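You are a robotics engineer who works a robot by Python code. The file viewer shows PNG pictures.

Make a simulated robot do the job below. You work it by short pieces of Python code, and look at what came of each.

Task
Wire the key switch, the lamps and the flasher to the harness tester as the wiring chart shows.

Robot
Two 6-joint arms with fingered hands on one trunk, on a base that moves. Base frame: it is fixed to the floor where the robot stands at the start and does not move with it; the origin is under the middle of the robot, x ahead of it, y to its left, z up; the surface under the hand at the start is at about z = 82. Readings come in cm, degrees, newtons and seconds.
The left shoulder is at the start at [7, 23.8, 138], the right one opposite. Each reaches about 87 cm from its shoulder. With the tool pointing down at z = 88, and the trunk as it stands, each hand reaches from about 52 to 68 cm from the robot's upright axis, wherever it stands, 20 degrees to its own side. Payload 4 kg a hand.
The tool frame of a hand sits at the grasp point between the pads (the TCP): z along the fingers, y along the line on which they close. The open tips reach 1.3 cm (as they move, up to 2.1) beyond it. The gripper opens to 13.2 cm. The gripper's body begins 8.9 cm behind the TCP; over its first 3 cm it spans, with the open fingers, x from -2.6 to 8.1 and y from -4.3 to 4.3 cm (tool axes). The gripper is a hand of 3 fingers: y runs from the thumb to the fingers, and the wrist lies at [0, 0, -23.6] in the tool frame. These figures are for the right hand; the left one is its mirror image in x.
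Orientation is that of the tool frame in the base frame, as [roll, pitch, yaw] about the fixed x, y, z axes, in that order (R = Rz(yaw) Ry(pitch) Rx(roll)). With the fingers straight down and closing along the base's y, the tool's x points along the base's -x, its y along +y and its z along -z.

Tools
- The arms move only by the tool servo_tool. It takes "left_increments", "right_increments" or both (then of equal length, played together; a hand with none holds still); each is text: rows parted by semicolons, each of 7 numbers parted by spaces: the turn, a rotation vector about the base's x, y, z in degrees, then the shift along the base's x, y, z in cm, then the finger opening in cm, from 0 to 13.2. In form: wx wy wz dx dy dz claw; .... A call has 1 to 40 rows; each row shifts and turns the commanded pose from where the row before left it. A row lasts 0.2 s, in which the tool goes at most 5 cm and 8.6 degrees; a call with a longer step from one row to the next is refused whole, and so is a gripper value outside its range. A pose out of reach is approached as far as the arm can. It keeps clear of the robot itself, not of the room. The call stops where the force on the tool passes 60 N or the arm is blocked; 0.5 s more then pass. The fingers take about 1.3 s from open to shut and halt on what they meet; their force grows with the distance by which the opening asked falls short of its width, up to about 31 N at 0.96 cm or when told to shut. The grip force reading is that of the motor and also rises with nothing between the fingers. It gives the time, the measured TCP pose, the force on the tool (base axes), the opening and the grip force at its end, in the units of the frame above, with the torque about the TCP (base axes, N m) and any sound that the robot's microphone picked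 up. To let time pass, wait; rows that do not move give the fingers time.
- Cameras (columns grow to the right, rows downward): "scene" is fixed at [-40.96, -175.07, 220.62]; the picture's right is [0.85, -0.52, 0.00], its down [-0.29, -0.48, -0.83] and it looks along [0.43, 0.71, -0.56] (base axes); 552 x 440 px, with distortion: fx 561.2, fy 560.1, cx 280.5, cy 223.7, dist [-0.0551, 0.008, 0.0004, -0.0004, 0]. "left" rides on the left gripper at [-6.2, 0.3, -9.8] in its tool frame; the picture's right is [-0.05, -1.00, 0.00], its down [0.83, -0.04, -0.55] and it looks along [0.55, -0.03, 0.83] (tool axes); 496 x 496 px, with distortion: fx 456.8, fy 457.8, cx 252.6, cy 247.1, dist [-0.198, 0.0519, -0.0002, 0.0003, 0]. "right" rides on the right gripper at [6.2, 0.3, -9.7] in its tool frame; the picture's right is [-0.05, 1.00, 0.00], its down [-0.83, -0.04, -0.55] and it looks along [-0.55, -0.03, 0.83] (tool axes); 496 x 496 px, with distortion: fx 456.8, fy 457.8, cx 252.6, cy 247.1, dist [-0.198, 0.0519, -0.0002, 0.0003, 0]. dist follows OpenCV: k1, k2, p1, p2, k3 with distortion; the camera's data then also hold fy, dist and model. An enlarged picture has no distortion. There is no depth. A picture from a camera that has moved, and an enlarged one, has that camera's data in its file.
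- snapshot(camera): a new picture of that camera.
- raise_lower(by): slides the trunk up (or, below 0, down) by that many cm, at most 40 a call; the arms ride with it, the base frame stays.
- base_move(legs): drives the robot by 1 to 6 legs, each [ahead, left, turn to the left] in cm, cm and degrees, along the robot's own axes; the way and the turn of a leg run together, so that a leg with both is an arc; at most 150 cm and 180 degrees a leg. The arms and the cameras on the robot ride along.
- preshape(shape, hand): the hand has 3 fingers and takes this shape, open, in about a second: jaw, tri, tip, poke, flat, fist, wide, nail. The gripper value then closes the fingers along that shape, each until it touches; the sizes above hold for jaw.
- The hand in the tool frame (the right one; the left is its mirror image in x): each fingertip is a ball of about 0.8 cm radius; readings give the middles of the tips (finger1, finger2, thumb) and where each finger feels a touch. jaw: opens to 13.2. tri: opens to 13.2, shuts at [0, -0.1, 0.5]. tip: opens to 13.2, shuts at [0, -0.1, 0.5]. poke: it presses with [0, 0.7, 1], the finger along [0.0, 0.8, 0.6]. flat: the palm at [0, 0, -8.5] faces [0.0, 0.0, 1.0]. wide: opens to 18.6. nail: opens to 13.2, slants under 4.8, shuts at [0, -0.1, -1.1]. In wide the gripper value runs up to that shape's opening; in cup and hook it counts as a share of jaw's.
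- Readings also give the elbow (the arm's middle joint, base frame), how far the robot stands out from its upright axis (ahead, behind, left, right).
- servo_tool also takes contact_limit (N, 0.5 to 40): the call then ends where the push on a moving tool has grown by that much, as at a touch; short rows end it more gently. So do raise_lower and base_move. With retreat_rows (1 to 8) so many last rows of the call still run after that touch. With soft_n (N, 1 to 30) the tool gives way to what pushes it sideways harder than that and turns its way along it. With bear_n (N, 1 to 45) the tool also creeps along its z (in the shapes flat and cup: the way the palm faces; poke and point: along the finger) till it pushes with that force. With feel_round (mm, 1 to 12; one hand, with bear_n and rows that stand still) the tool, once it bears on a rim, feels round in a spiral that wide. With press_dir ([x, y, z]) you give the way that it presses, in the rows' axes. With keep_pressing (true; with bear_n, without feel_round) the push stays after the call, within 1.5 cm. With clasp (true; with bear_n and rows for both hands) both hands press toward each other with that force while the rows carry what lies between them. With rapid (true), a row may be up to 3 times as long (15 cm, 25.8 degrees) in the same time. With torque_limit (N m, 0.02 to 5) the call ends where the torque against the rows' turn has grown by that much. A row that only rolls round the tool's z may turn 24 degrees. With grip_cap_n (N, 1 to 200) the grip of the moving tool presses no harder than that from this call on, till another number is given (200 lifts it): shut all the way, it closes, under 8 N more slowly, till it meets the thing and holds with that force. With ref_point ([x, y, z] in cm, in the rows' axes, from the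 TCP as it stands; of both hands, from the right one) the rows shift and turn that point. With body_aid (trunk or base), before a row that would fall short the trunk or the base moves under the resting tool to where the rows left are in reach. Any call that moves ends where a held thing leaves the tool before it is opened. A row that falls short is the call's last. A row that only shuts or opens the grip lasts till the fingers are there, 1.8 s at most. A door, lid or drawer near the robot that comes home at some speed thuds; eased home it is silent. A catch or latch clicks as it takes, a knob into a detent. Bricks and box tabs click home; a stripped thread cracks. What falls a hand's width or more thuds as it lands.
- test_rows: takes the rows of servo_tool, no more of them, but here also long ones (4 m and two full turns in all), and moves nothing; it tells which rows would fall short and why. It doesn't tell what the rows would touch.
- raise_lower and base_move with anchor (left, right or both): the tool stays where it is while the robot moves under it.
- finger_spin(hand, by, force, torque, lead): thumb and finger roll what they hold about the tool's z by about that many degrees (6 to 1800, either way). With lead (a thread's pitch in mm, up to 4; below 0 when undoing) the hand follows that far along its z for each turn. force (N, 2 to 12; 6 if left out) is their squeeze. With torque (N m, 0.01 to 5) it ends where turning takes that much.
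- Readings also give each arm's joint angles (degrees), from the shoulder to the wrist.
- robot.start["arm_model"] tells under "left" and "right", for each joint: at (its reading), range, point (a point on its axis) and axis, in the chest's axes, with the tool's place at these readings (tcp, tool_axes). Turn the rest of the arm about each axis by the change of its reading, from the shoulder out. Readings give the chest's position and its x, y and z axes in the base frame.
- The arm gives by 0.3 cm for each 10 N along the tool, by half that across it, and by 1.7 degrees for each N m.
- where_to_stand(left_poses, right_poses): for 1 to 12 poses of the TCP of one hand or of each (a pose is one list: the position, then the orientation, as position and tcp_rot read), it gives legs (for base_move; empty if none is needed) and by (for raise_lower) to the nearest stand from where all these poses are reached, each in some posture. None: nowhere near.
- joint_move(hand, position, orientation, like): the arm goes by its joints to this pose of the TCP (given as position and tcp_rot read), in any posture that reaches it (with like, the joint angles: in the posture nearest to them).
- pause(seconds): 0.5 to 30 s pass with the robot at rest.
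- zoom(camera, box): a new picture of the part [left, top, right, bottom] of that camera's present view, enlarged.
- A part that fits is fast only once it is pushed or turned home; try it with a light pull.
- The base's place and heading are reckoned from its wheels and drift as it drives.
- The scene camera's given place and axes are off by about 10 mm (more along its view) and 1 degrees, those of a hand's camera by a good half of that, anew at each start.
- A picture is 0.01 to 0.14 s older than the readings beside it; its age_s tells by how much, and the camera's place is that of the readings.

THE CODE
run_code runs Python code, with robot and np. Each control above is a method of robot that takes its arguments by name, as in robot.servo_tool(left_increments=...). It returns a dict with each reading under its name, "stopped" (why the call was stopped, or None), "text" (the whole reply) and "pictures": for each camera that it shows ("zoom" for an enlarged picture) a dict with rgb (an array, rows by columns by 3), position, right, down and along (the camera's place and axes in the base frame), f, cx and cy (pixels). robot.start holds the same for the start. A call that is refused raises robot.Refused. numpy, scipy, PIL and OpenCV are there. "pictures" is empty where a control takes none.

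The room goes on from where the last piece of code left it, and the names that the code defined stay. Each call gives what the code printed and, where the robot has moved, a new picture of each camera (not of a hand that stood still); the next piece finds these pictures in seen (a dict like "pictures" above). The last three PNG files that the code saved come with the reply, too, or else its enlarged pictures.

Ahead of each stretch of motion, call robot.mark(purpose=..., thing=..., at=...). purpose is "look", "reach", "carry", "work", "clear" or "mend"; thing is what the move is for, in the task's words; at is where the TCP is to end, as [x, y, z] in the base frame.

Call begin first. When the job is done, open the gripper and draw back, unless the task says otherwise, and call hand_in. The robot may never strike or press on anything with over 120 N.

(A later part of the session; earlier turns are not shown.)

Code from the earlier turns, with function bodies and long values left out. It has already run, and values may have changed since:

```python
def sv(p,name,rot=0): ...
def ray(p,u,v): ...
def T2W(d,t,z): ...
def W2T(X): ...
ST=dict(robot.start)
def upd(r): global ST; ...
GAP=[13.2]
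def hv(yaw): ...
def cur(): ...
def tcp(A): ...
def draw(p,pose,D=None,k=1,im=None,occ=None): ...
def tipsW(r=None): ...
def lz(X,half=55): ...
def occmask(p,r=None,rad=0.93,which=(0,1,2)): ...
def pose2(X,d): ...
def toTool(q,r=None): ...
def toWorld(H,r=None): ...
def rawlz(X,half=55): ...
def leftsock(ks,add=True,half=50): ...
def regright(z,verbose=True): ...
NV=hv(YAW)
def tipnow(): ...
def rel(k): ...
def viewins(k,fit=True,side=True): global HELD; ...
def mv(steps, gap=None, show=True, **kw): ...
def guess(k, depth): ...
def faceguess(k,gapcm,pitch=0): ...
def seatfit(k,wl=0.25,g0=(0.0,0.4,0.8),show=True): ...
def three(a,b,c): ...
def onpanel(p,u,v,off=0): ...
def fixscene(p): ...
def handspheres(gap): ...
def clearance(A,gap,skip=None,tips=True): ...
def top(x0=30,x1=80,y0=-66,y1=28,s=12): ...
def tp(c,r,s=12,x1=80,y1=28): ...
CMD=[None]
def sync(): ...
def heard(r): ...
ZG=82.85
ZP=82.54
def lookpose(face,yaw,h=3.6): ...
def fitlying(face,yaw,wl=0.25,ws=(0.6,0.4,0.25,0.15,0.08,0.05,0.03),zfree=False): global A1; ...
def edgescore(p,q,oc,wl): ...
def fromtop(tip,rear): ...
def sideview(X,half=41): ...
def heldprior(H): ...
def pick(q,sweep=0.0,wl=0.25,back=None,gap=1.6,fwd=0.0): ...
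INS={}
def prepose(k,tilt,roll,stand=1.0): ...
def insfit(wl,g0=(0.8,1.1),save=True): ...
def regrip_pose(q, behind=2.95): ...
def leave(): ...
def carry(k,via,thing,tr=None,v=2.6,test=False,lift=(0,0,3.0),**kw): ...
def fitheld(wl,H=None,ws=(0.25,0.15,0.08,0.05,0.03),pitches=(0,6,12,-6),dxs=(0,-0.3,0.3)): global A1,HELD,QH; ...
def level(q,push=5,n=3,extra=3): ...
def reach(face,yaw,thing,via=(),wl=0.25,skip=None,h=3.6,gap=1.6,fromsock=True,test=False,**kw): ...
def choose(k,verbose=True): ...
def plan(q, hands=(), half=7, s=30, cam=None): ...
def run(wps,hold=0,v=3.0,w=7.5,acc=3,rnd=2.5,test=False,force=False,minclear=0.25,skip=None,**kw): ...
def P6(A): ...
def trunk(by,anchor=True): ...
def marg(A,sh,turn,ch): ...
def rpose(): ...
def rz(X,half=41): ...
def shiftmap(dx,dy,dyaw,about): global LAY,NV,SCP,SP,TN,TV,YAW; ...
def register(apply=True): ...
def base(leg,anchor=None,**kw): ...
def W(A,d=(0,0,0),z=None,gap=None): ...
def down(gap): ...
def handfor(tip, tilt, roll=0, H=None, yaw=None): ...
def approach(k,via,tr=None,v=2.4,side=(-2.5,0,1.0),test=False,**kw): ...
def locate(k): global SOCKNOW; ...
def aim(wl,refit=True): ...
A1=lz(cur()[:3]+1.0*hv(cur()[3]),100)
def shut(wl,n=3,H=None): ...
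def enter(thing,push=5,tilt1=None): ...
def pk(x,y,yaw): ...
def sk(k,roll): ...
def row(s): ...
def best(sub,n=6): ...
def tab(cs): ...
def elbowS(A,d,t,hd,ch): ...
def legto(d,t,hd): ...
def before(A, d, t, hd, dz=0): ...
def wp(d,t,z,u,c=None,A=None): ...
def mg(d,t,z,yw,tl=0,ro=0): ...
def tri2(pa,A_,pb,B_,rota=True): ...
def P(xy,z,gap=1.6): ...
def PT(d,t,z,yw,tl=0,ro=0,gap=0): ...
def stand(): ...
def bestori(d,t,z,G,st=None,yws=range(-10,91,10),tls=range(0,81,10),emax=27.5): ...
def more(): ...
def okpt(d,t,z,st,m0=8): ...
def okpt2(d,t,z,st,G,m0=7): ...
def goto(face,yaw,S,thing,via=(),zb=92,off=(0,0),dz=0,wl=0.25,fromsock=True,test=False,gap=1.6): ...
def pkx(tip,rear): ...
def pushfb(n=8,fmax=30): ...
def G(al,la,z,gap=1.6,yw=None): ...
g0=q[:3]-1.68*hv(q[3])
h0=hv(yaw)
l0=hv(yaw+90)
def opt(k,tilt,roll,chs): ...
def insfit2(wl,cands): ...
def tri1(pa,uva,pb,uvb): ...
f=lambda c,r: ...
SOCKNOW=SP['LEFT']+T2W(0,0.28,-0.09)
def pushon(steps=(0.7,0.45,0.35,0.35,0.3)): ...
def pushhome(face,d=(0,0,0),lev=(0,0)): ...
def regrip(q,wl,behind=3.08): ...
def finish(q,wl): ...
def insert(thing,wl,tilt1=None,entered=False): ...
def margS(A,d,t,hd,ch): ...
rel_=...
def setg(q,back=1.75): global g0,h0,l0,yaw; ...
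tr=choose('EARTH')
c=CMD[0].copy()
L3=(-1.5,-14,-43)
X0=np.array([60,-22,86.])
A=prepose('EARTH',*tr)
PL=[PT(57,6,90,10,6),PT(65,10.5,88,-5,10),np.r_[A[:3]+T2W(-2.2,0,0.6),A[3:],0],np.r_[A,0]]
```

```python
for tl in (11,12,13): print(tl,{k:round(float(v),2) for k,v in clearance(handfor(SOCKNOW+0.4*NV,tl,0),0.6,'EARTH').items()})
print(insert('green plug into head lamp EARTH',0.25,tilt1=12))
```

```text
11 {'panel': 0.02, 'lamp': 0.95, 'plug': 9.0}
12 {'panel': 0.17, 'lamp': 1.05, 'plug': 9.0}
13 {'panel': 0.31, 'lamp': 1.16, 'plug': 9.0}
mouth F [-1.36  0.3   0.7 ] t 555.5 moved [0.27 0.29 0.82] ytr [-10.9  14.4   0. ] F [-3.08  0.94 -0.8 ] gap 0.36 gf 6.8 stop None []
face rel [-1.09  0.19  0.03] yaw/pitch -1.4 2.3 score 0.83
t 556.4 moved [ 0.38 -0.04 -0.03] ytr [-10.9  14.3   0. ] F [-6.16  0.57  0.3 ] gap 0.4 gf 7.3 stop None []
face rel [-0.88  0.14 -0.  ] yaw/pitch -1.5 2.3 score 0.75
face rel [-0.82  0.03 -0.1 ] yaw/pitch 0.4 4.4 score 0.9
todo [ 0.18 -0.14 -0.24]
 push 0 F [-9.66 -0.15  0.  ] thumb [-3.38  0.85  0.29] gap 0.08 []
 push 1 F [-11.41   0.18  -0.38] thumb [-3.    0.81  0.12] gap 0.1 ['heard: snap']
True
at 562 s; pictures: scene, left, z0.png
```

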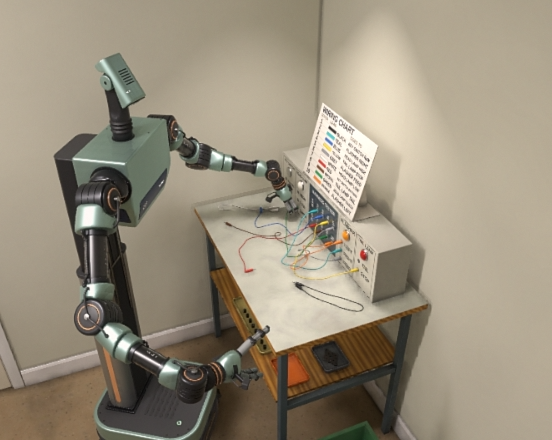

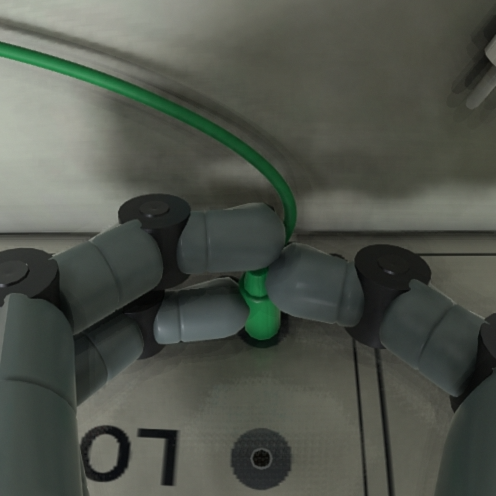

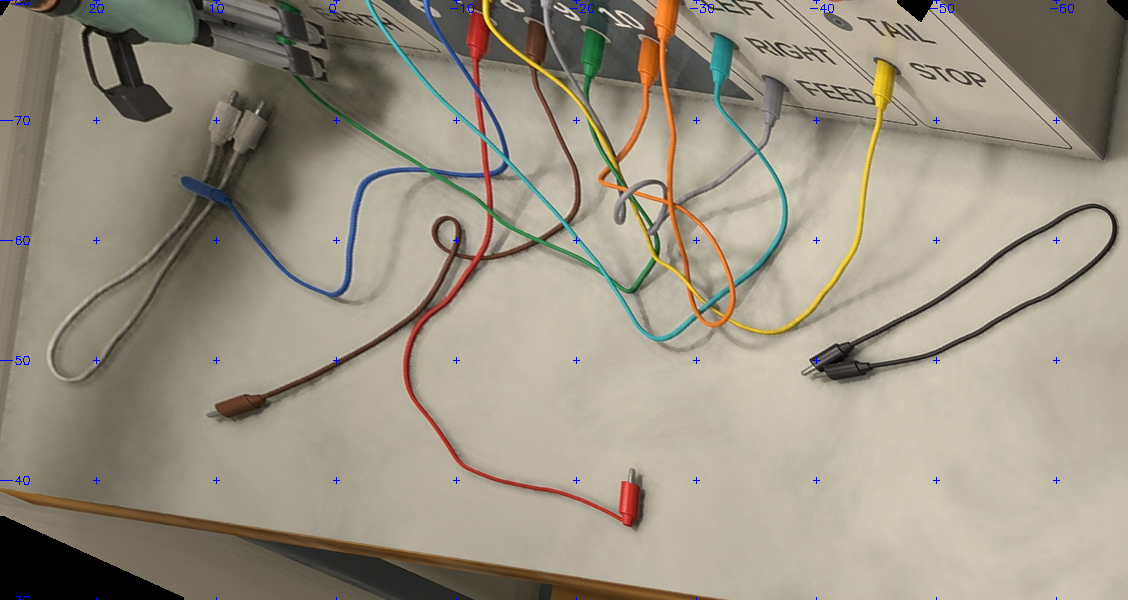

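```python
face,yaw=fromtop((267,101),(239,154)); f1,y1=fromtop((236,91),(216,147)); INS['colour']='white'; print(face,yaw,f1,y1)
q=reach(face-0.7*hv(yaw),yaw,'white lead, first plug',wl=1.0)
q=fitlying(face,yaw,1.0); i0=draw(A1,q,occ=occmask(A1)); qb=fitlying(f1,y1,1.0); i1=draw(A1,qb,occ=occmask(A1))
setg(q); print('twin face',rel_([np.r_[qb[:3],0]]),'twin rear',rel_([np.r_[qb[:3]-3.35*hv(qb[3]),0]]))
sv(np.hstack([i0,i1,plan(q,[G(-3,0,ZG),G(0,0,ZG)],half=8)]),'z1.png')
```

```text
[70.23  6.46 82.54] -27.847578259788204 [71.    8.84 82.54] -19.653824058053303
t 564.1 11 rows err [-0.14  0.01  0.22 -0.26  0.5  -0.3 ] F [-0.8, 0.2, -0.4] gap 1.55 stop None [] []
lying [ 70.5    6.48  82.54 -27.7    0.  ] score 0.57 free fit [ 70.18   6.62  82.97 -27.53  -1.8 ] 0.96
lying [ 70.5    6.48  82.54 -27.7    0.  ] score 0.58 free fit [ 70.18   6.62  82.96 -27.53  -1.69] 0.97
lying [ 71.2    8.8   82.54 -20.28   0.  ] score 0.75 free fit [ 70.96   8.8   82.95 -20.47  -1.38] 0.98
Traceback (most recent call last):
  File "code197", line 4, in <module>
    setg(q); print('twin face',rel_([np.r_[qb[:3],0]]),'twin rear',rel_([np.r_[qb[:3]-3.35*hv(qb[3]),0]]))
                               ~~~~^^^^^^^^^^^^^^^^^^^
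TypeError: 'numpy.float64' object is not callable
at 564 s; pictures: scene, left, z0.png
```

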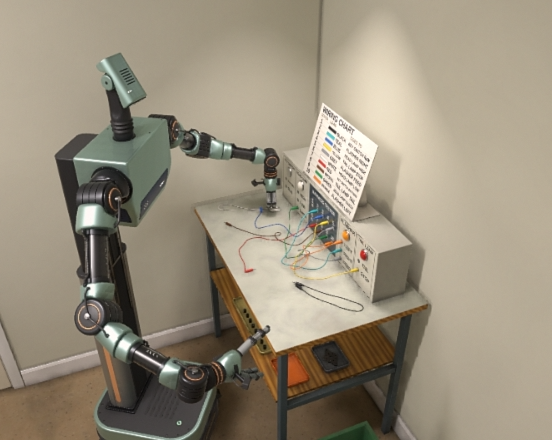

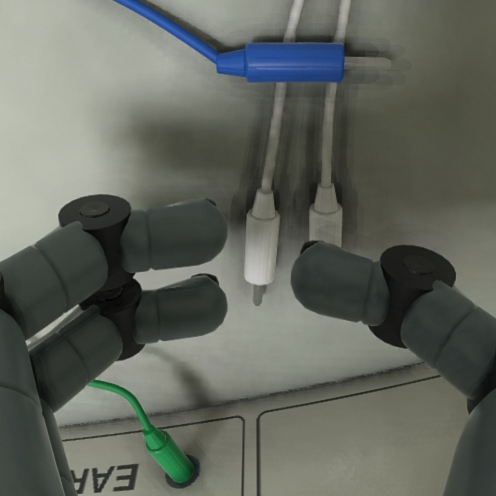

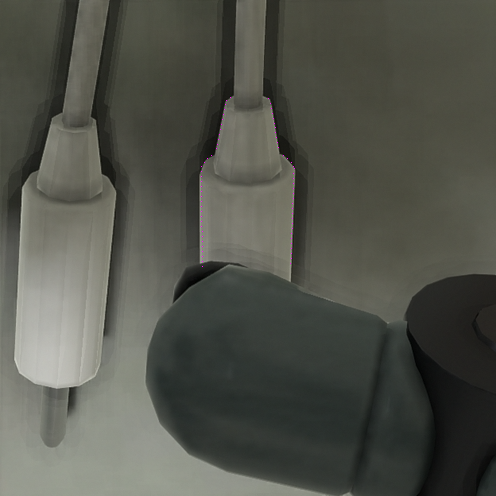

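```python
def rg(X): return (round(float((X[:3]-g0)@h0),2),round(float((X[:3]-g0)@l0),2))
setg(q,1.9); print('twin face',rg(qb),'twin rear',rg(qb[:3]-3.35*hv(qb[3])))
w=[G(-2.75,-0.05,84.6),G(-2.75,-0.05,83.2),G(-0.8,-0.05,83.17),G(0.15,-0.1,83.1)]
Q=run(w,v=0.75,acc=2,rnd=0.3,test=True)
run(w,v=0.75,acc=2,rnd=0.3,minclear=0.1,hold=1)
sv(lz(g0+h0+l0,130)['rgb'],'z0.png'); print(tipsW()[:,2],rg(cur()))
```

```text
twin face (1.44, 2.38) twin rear (-1.88, 1.94)
rows 12 margin (41.1, (0, array([   2.,   54.,   60.,   57.,  -74., -100.]))) {'panel': 3.94, 'lamp': 3.73, 'plug': 4.21} every row is in reach
t 567.0 13 rows err [-0.03 -0.01 -0.02  0.2  -0.    0.2 ] F [-0.8, 0.4, 1.9] gap 1.57 stop None [] []
[83.04 83.06 83.09] (0.13, -0.12)
at 567 s; pictures: scene, left, z0.png
```

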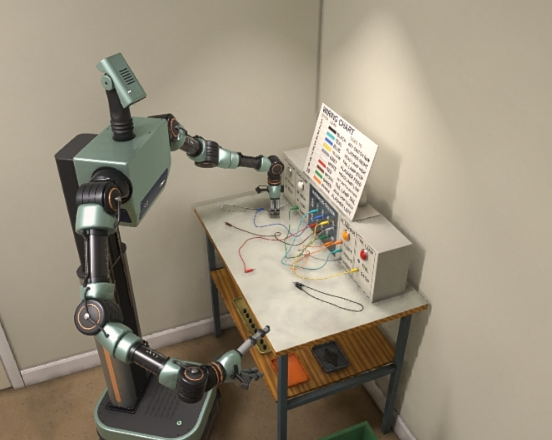

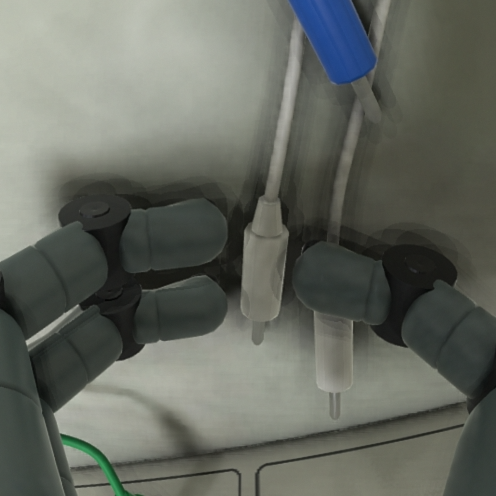

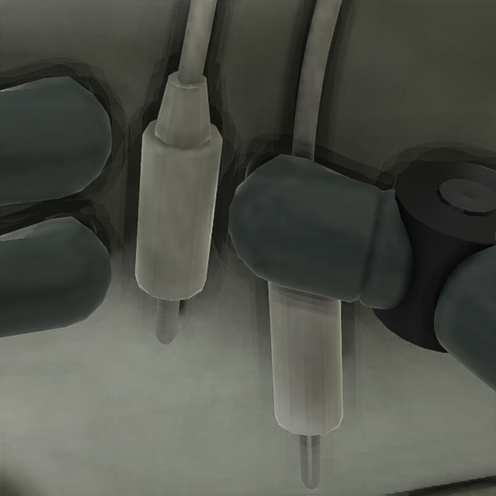

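```python
run([G(-0.25,-0.05,83.1),G(-0.3,-0.05,82.95)],v=0.5,acc=1,rnd=0.1,minclear=0.1)
okd=down(1.6); print(okd)
if okd: print(shut(1.0))
else: sv(lz(q[:3],100)['rgb'],'z0.png')
```

```text
t 567.9 3 rows err [0.02 0.01 0.05 0.1  0.1  0.4 ] F [0.7, -0.6, 1.5] gap 1.61 stop None [] []
down: tips z [82.89 82.91 83.13] touch [None, None, [0.63, -1.93, -0.69]] F [0.4, -0.5, 3.8]
True
shut: gap 0.52 gf 4.5 [[-1.16, 0.9, -1.04], [1.17, 0.88, -1.06], [-0.07, -1.29, -1.25]]
held [ 1.85 -0.25 -0.96] yaw/pitch in hand [ 4.36 -0.38] scores [(0.88, 0), (0.87, -1), (0.87, -1), (0.87, 0)]
False
at 570 s; pictures: scene, left, z0.png
```

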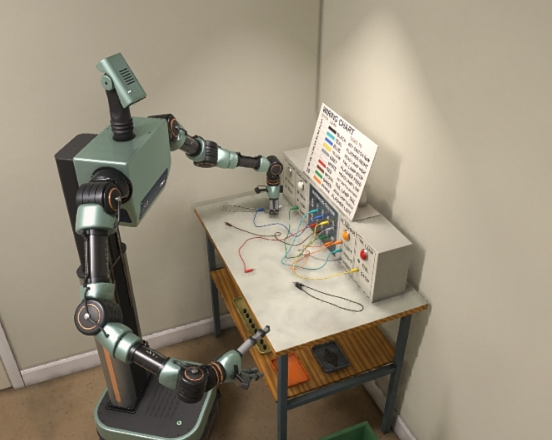

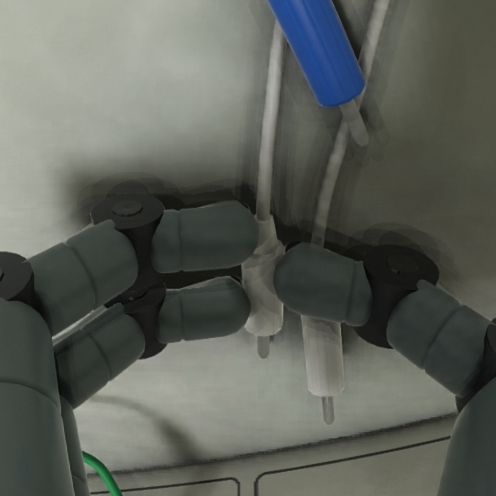

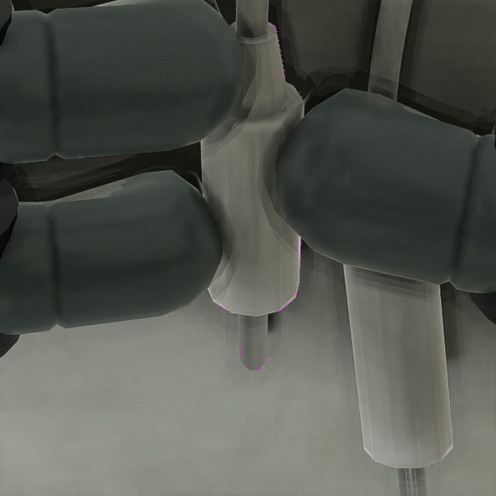

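```python
tr=choose('6'); A=prepose('6',*tr); c=CMD[0].copy(); INS.update(k='6',tilt=tr[0],roll=tr[1])
robot.mark(purpose='carry',thing='white lead, first plug, to tester socket 6',at=list(tcp(A).round(1))); A[2]-=0.2
PL=[np.r_[c[:3]+T2W(-0.3,0,2.8),c[3:],0],PT(64.5,12,89.5,-22,5,-6),PT(66.5,4,90.3,-16,13,-18),np.r_[A[:3]+T2W(-2.0,1.4,0.6),A[3:],0],np.r_[A,0]]
run(PL,v=1.8,acc=3,hold=1,grip_cap_n=8); print(aim(1.0)); sv(top(),'z1.png')
```

```text
6 (17, -24, {'panel': 0.67, 'lamp': 2.93, 'plug': 0.32})
t 574.8 20 rows err [-0.03  0.21 -0.2  -0.29  0.03 -0.13] F [0.1, -0.9, -0.1] gap 0.4 stop None [] []
held [ 1.83 -0.3  -0.95] yaw/pitch in hand [5.75 0.31] scores [(0.73, 0), (0.72, 1), (0.72, 0), (0.69, 0)]
sockets ['6'] 0.93 off model [ 0.    0.31 -0.12] tip rel [-1.07 -0.05 -0.06] plug yaw/pitch 7.7 13.3 gap 0.4
True
at 581 s; pictures: scene, left, z0.png, z1.png
```

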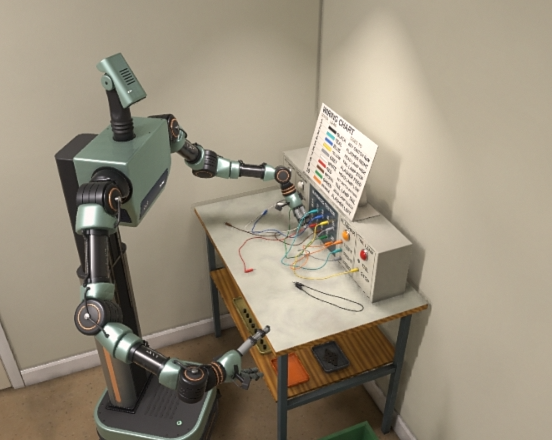

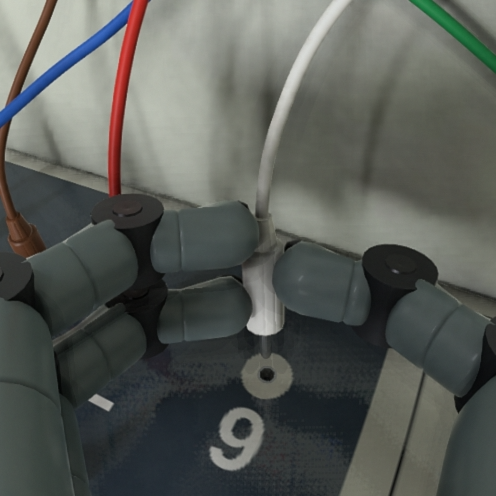

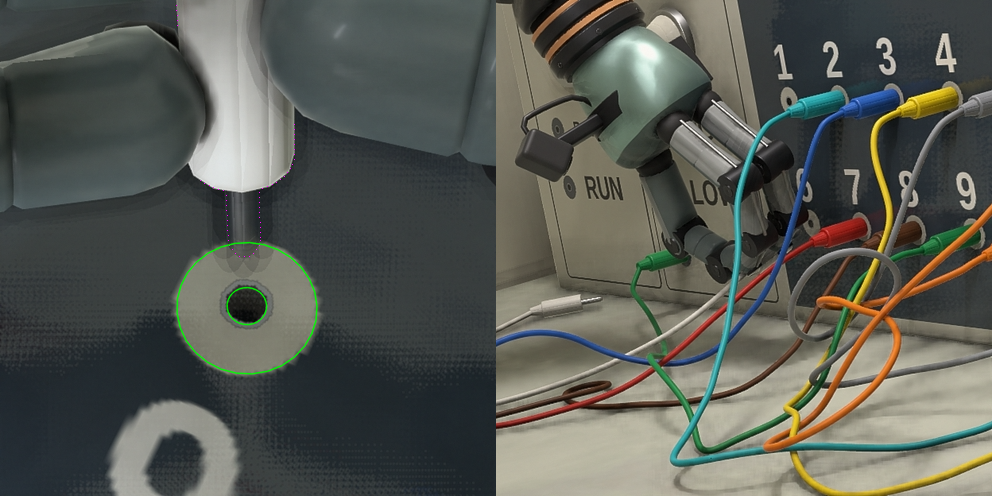

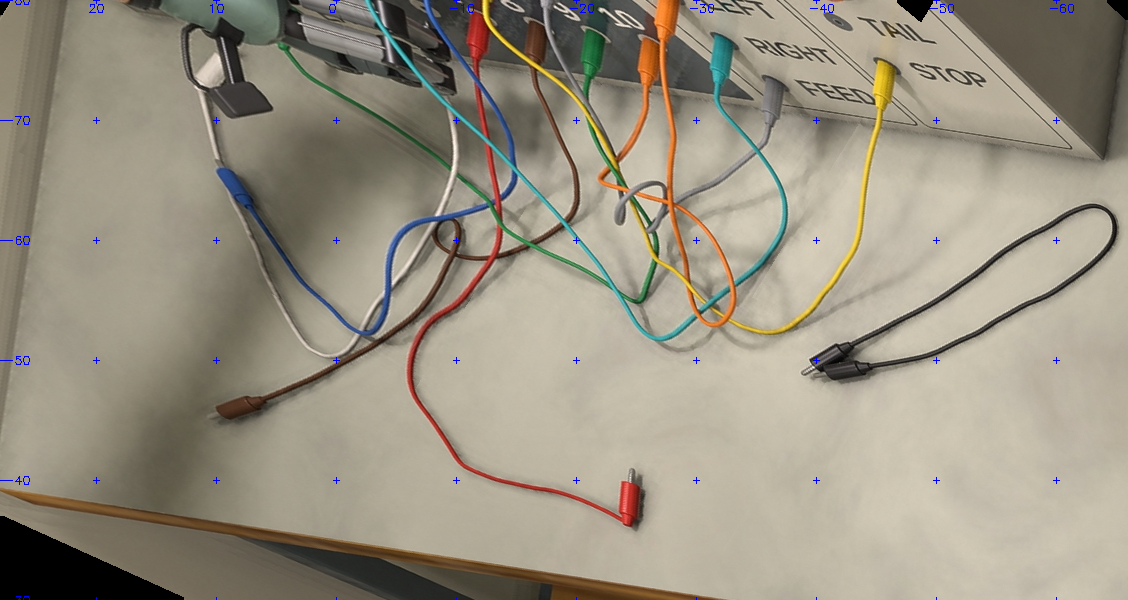

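```python
print(insert('white plug into tester socket 6',1.0))
```

```text
mouth F [-0.57  0.42  0.  ] t 585.4 moved [-0.01  0.45  0.8 ] ytr [-13.6   19.94 -24.34] F [-4.2  -0.34 -1.5 ] gap 0.32 gf 6.9 stop None []
face rel [-1.21 -0.17  0.02] yaw/pitch 1.4 5.2 score 0.8
t 588.0 moved [0.32 0.21 0.25] ytr [-13.6   19.94 -24.34] F [-3.75  1.35 -0.7 ] gap 0.33 gf 8.0 stop None []
face rel [-0.83 -0.05  0.05] yaw/pitch -0.6 0.6 score 0.75
face rel [-0.87 -0.06  0.1 ] yaw/pitch 1.5 1.7 score 0.91
todo [-0.07 -0.05 -0.12]
 push 0 F [-10.     0.45   0.01] thumb [-3.39  0.95 -0.14] gap 0.0 []
 push 1 F [-10.93   0.09  -0.42] thumb [-2.83  1.   -0.09] gap 0.01 ['heard: snap']
True
at 593 s; pictures: scene, left, z0.png
```

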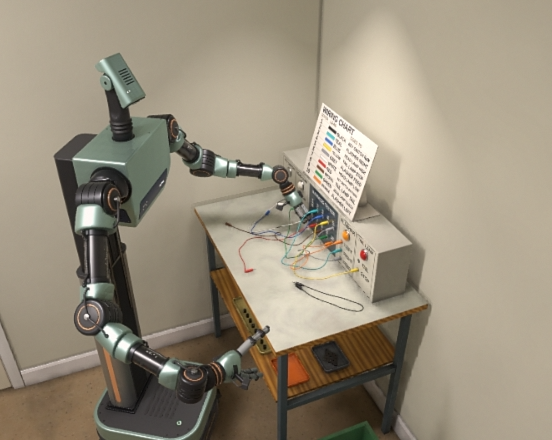

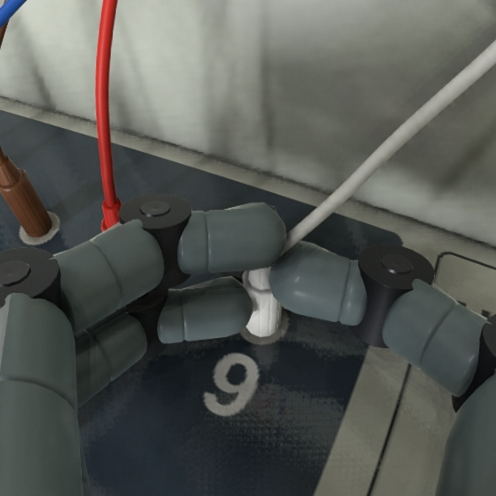

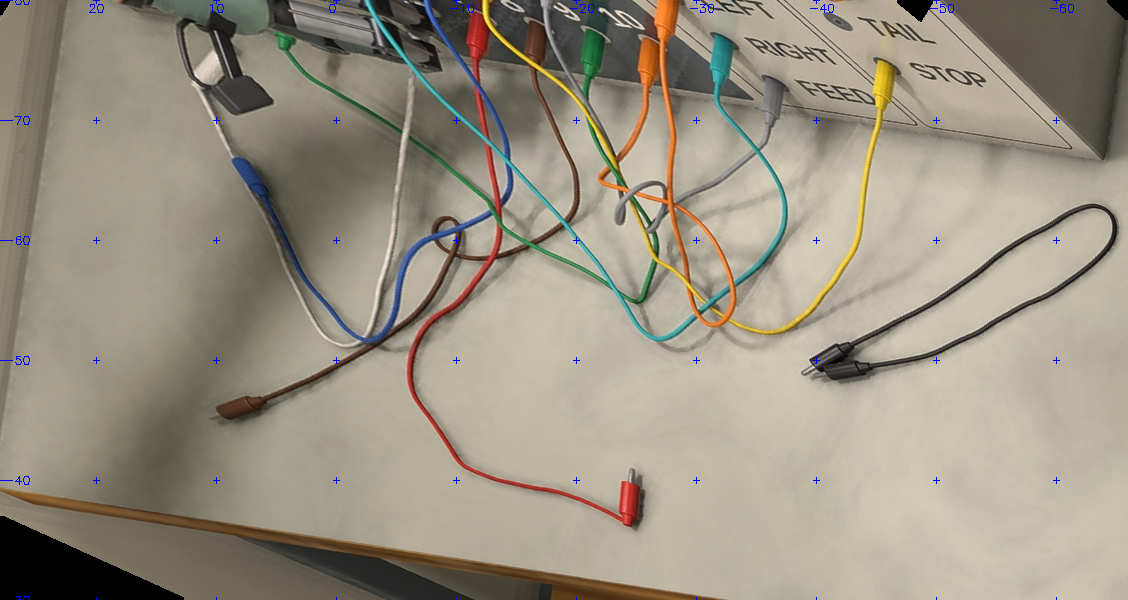

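```python
X0=np.array([74.5,10,82.54]); a=rz(X0,41); sv(np.rot90(a['rgb'],-1),'z0.png'); sv(top(62,82,0,20,30),'z1.png'); sv(sideview(SP['BATTERY']+T2W(-1,-3.4,4),41),'z2.png')
```

```text
at 593 s; pictures: z0.png, z1.png, z2.png
```

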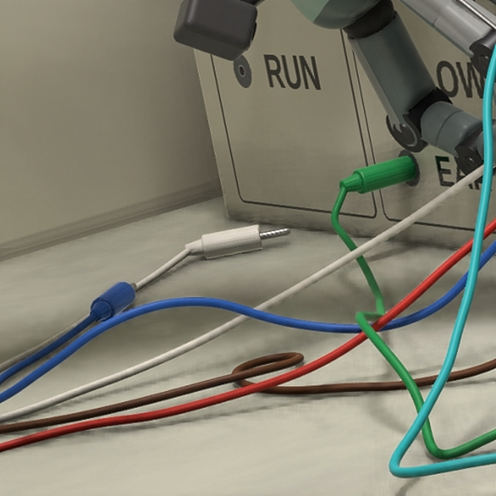

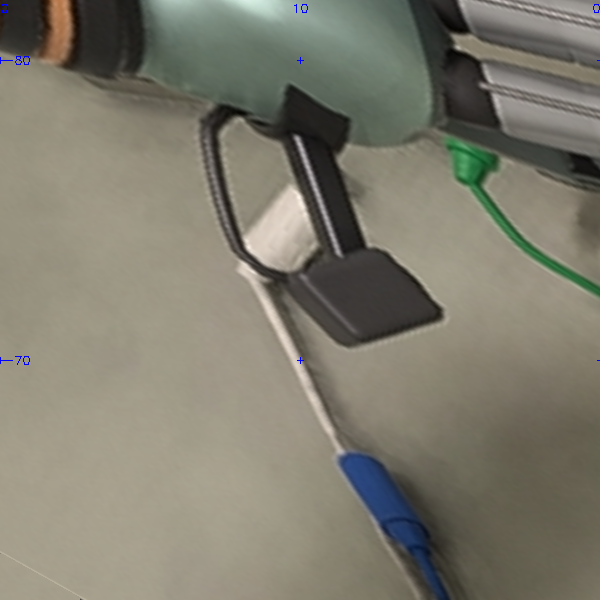

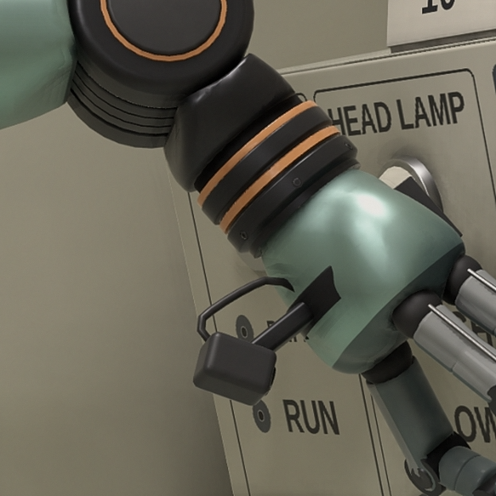

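```python
f=lambda c,r:(r,495-c)
def onz(p,uv,z=ZP): o,d=ray(p,*uv); return o+d*(z-o[2])/d[2]
print(onz(a,f(289,232)),onz(a,f(187,249)))
yaw=-42; face=np.array([73.0,11.7,ZP])+3.35*hv(yaw); gp=face-1.9*hv(yaw); print(W2T(gp))
for yw in (-15,-22,-28):
    for tl in (10,14,18):
        print(yw,tl,[{k:round(float(v),2) for k,v in clearance(np.r_[gp[:2],z,yw,tl,0],2.2).items()} for z in (83,86.5)],round(margS(np.r_[gp[:2],83,yw,tl,0],*stand())))
```

```text
[76.95 10.03 82.54] [73.67 13.53 82.54]
[71.59 21.86 82.54]
-15 10 [{'panel': 1.5, 'lamp': 1.26, 'plug': 3.52}, {'panel': 1.5, 'lamp': 0.43, 'plug': 4.95}] 7
-15 14 [{'panel': 2.11, 'lamp': 2.34, 'plug': 3.62}, {'panel': 2.11, 'lamp': 1.0, 'plug': 5.02}] 18
-15 18 [{'panel': 2.41, 'lamp': 3.42, 'plug': 3.72}, {'panel': 2.41, 'lamp': 1.64, 'plug': 5.08}] 25
-22 10 [{'panel': 1.44, 'lamp': 1.27, 'plug': 3.74}, {'panel': 1.44, 'lamp': 0.48, 'plug': 5.05}] 3
-22 14 [{'panel': 2.04, 'lamp': 2.35, 'plug': 3.86}, {'panel': 2.04, 'lamp': 1.05, 'plug': 5.12}] 15
-22 18 [{'panel': 2.34, 'lamp': 3.43, 'plug': 3.98}, {'panel': 2.34, 'lamp': 1.68, 'plug': 5.19}] 22
-28 10 [{'panel': 1.41, 'lamp': 1.26, 'plug': 3.99}, {'panel': 1.41, 'lamp': 0.39, 'plug': 5.19}] -99
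-28 14 [{'panel': 1.9, 'lamp': 2.34, 'plug': 4.15}, {'panel': 1.9, 'lamp': 0.97, 'plug': 5.27}] 12
-28 18 [{'panel': 1.94, 'lamp': 3.41, 'plug': 4.32}, {'panel': 1.94, 'lamp': 1.61, 'plug': 5.34}] 19
at 593 s; pictures: none, as the robot has not moved
```

```python
yaw=-45; face=np.array([73.0,11.7,ZP])+3.35*hv(yaw); gp=face-2.3*hv(yaw)
w=leave()+[PT(66,6,92,-18,14,-4,2.2),PT(67.5,18,89.5,-26,15,0,2.2),np.r_[gp[:2]-0.5*NV[:2],86.5,-28,15,0,2.2]]
robot.mark(purpose='reach',thing='white lead, second plug',at=list(tcp(np.r_[gp[:2],83.1,-28,15,0]).round(1)))
run(w,skip='6',hold=1); q=fitlying(face,yaw,1.0); sv(np.hstack([draw(A1,q,occ=occmask(A1)),sideview(SP['6']-2*NV)]),'z0.png')
```

```text
t 596.0 15 rows err [-0.17 -0.1   0.16 -0.13  0.1  -0.1 ] F [0.4, 0.3, 0.1] gap 2.18 stop None [] []
lying [ 75.23   9.41  82.54 -40.94   0.  ] score 0.88 free fit [ 75.04   9.51  82.76 -40.62  -0.53] 0.9
at 596 s; pictures: scene, left, z0.png
```

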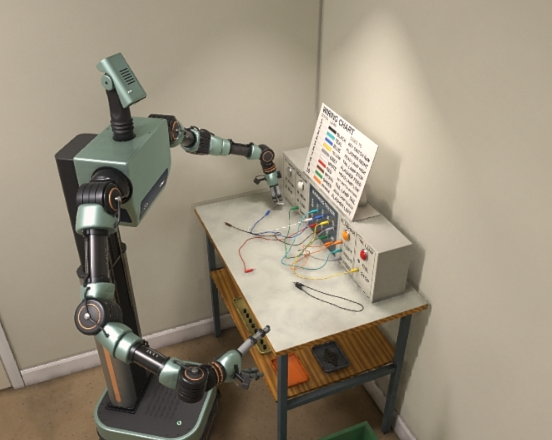

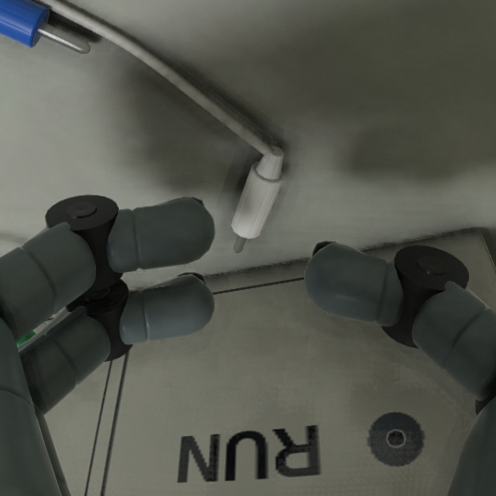

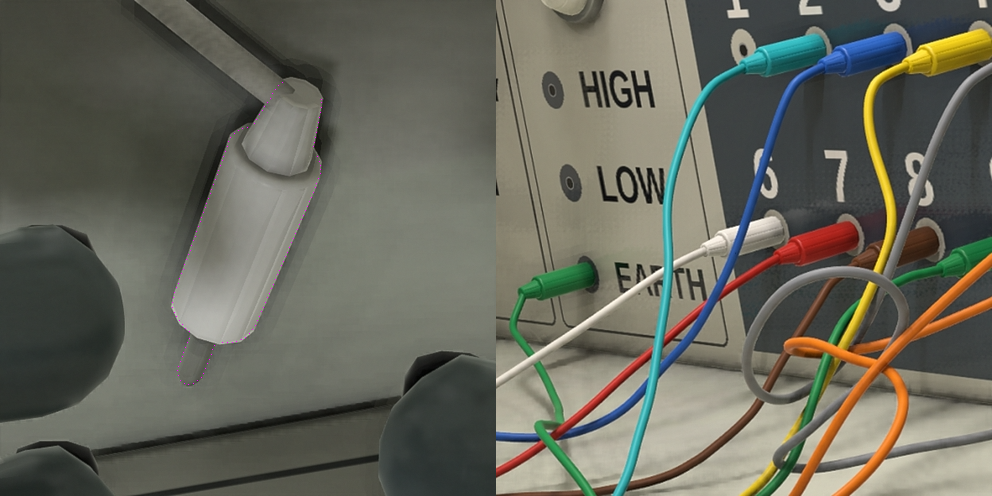

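```python
setg(q,1.6); A0=np.r_[g0[:2],83.15,-32,13,0,2.0]
run([W(A0,z=84.6),A0],v=0.8,acc=2,rnd=0.3,minclear=0.1)
r=upd(robot.servo_tool(left_increments=';'.join(['0 0 0 0 0 0 0']*2),grip_cap_n=4)); GAP[0]=0; print(r['left_finger_gap'],r['left_gripper_force'],r['left_force'])
B0=np.r_[g0[:2]+T2W(-3.4,0.3,0)[:2],82.88,-20,0,0,0]; print(margS(B0,*stand()),clearance(B0[:6],1.6),clearance(W(B0,z=86)[:6],0.7))
run([B0],v=0.8,w=3,acc=2,minclear=0.1,hold=1)
im,s=fitheld(1.0,None,pitches=(0,),dxs=(0,-0.35,0.35,-0.7,0.7)); sv(im,'z0.png'); print(tipsW()[:,2],ST['left_fingertips'])
```

```text
t 597.7 7 rows err [ 0.03  0.05  0.07 -0.21  0.2   0.39] F [0.2, 0.5, 0.7] gap 2.1 stop None [] []
0.48 3.7 [0.5, 0.0, 1.7]
3.4714901363046806 {'panel': np.float64(2.7573196410338836), 'lamp': np.float64(1.8948672798240724), 'plug': np.float64(4.866589485770261)} {'panel': np.float64(3.4016348014413156), 'lamp': np.float64(2.2215361193645853), 'plug': np.float64(6.111517667808053)}
t 601.2 9 rows err [0.09 0.11 0.22 0.   0.5  0.3 ] F [2.1, 0.4, 4.6] gap 0.47 stop None [] []
held [ 1.42 -0.23 -0.75] yaw/pitch in hand [ 1.54 -0.9 ] scores [(0.83, -1), (0.83, -1), (0.32, 0), (0.29, 1)]
[83.02 83.05 83.13] [[-1.22, 0.81, -1.08], [1.24, 0.91, -1.09], [0.08, -1.3, -1.17]]
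at 601 s; pictures: scene, left, z0.png
```

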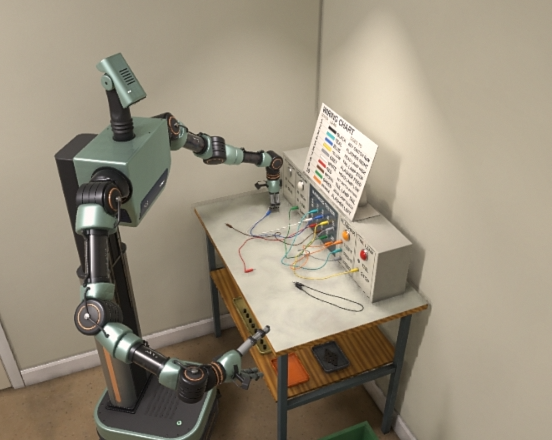

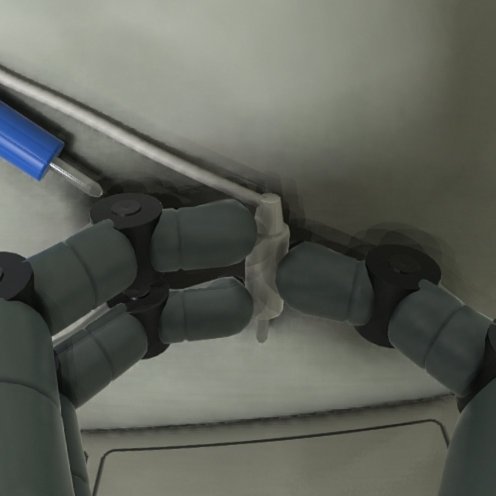

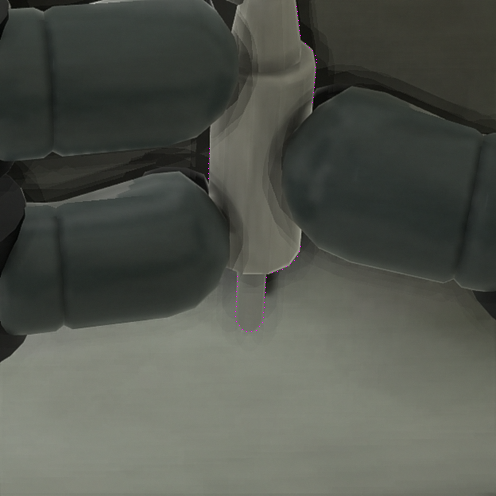

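```python
c=cur(); h_=hv(c[3]); mv_=-0.25*h_+0.12*hv(c[3]+90)
upd(robot.servo_tool(left_increments=f'0 0 0 0 0 0.1 1.5;0 0 0 {mv_[0]:.3f} {mv_[1]:.3f} 0 1.5')); GAP[0]=1.5
okd=down(1.5); print(okd)
if okd: print(shut(1.0))
```

```text
down: tips z [82.88 82.86 82.91] touch [[-1.2, 1.56, -0.31], None, None] F [-0.2, -0.2, 0.7]
True
shut: gap 0.65 gf 5.2 [[-1.21, 1.13, -1.05], [1.26, 0.98, -1.05], [0.01, -1.2, -1.2]]
held [ 1.59 -0.13 -1.02] yaw/pitch in hand [ 2.58 -0.13] scores [(0.84, 0), (0.84, 0), (0.84, 0), (0.5, -10)]
True
at 609 s; pictures: scene, left, z0.png
```

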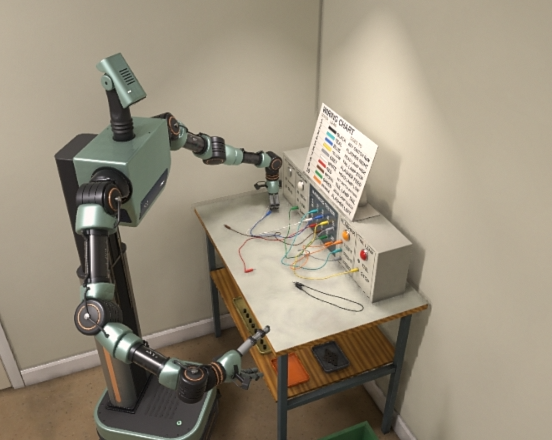

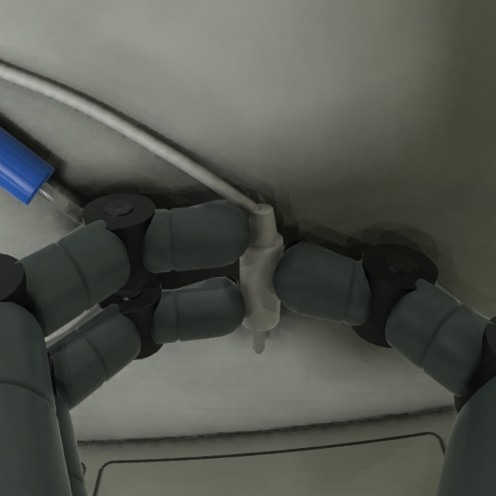

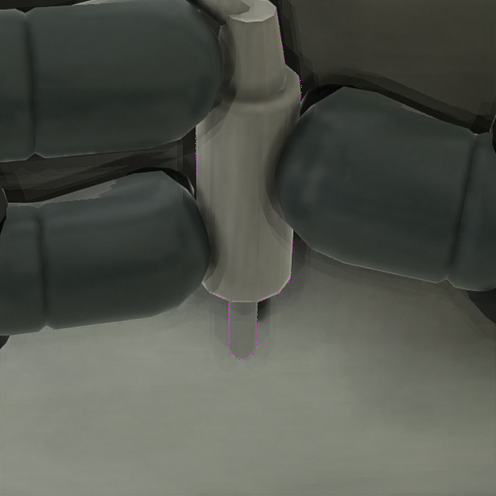

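```python
tr=choose('LOW'); A=prepose('LOW',*tr); c=CMD[0].copy(); INS.update(k='LOW',tilt=tr[0],roll=tr[1])
robot.mark(purpose='carry',thing='white lead, second plug, to head lamp LOW',at=list(tcp(A).round(1))); A[2]-=0.2
PL=[np.r_[c[:3]+T2W(-0.4,0,3),c[3:],0],PT(66.5,19,93.5,-16,8),PT(67,11,93,-13,12,tr[1]),np.r_[A[:3]+T2W(-2.0,0,0.6),A[3:],0],np.r_[A,0]]
run(PL,v=2.0,acc=3,hold=1,grip_cap_n=9); print(aim(1.0)); sv(top(),'z1.png')
```

```text
LOW (13, -6, {'panel': 0.64, 'lamp': 0.64, 'plug': 2.3})
t 613.4 17 rows err [-0.11 -0.09 -0.31 -0.31 -0.13 -0.05] F [0.6, -0.2, -0.1] gap 0.51 stop None [] []
held [ 1.6  -0.19 -1.05] yaw/pitch in hand [4.6  0.78] scores [(0.97, 1), (0.97, 1), (0.97, 1), (0.96, 1)]
sockets ['LOW'] 0.88 off model [-0.01  0.14 -0.15] tip rel [-1.09 -0.14 -0.08] plug yaw/pitch 3.3 13.0 gap 0.51
True
at 613 s; pictures: scene, left, z0.png, z1.png
```

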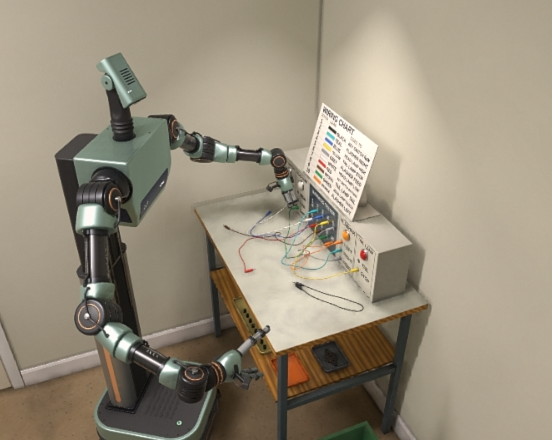

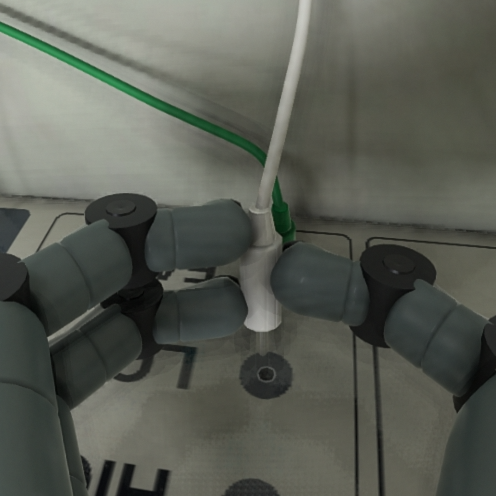

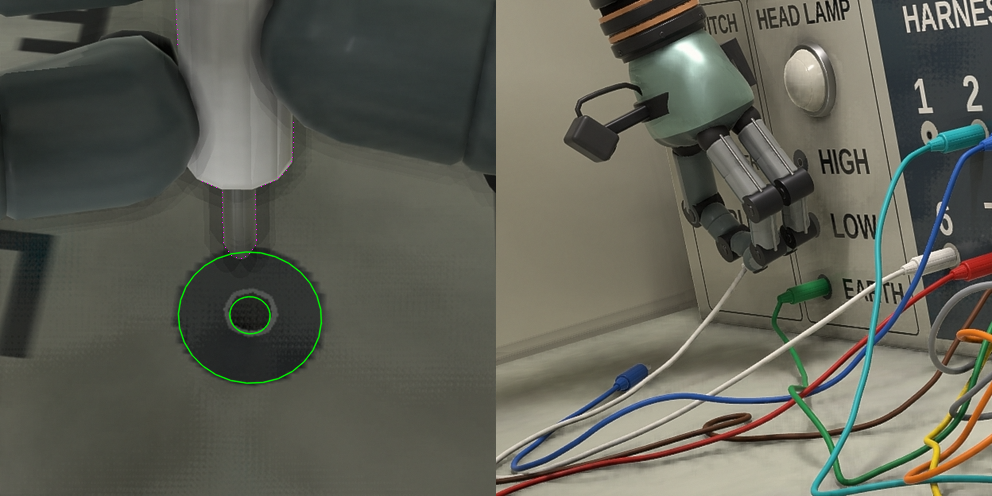

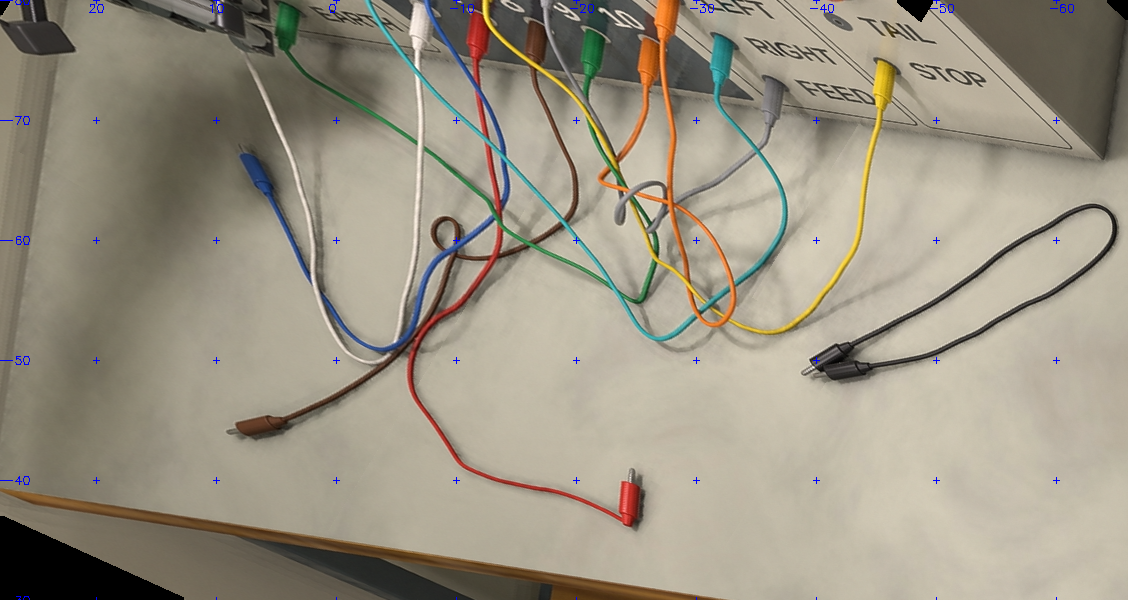

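```python
print(insert('white plug into head lamp LOW',1.0))
```

```text
mouth F [-2.35  0.14 -0.6 ] t 617.0 moved [0.34 0.02 0.6 ] ytr [-13.17  15.89  -5.87] F [-4.33  0.55 -1.  ] gap 0.44 gf 6.5 stop None []
face rel [-0.98  0.04  0.06] yaw/pitch 0.4 2.5 score 0.84
face rel [-1.17  0.09  0.03] yaw/pitch 1.8 2.3 score 0.8
todo [ 0.01 -0.01 -0.08]
 push 0 F [-9.78  0.52 -0.89] thumb [-3.49  1.06  0.3 ] gap 0.14 []
 push 1 F [-10.5    0.62  -0.77] thumb [-2.98  1.16  0.27] gap 0.16 ['heard: snap']
True
at 623 s; pictures: scene, left, z0.png
```

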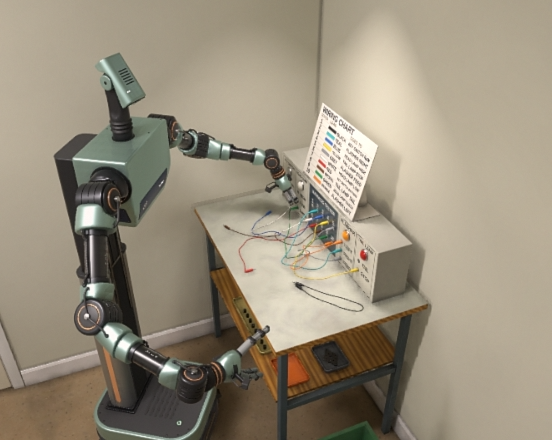

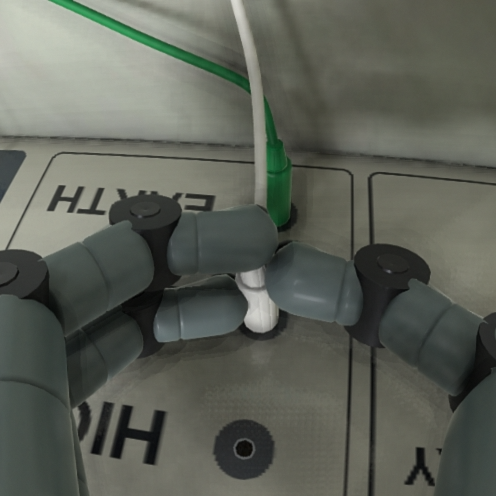

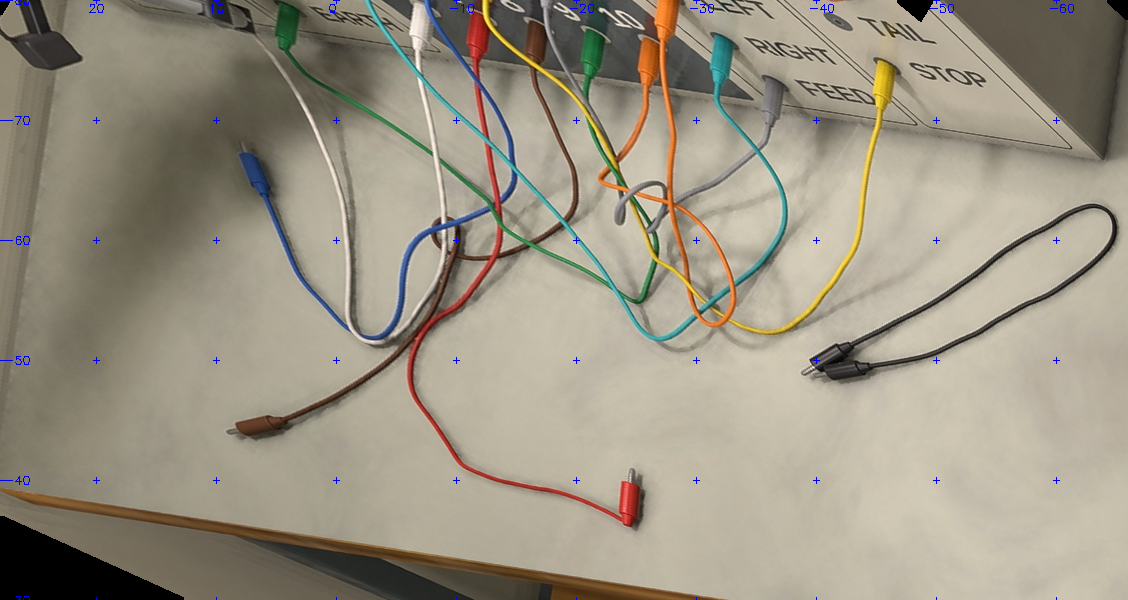

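```python
face,yaw=fromtop((241,142),(268,196)); INS['colour']='blue'; print(face,yaw)
via=[(66,16,92,0.6)]
Q=reach(face,yaw,'t',via=via,test=True)
q=reach(face,yaw,'blue lead, second plug',via=via,wl=0.25)
```

```text
[66.78  7.23 82.54] 26.56505117707799
rows 12 margin (40.2, (9, array([ -6.,  58.,  73.,  60., -75., -36.]))) {'panel': 1.04, 'lamp': 1.87, 'plug': 2.96} every row is in reach
t 625.3 13 rows err [-0.06  0.04  0.13  0.14  0.1   0.1 ] F [0.7, 0.3, 0.2] gap 1.6 stop None [] []
lying [66.96  7.53 82.54 23.22  0.  ] score 0.92 free fit [66.8   7.42 82.84 23.2   0.21] 0.99
at 625 s; pictures: scene, left, z0.png
```

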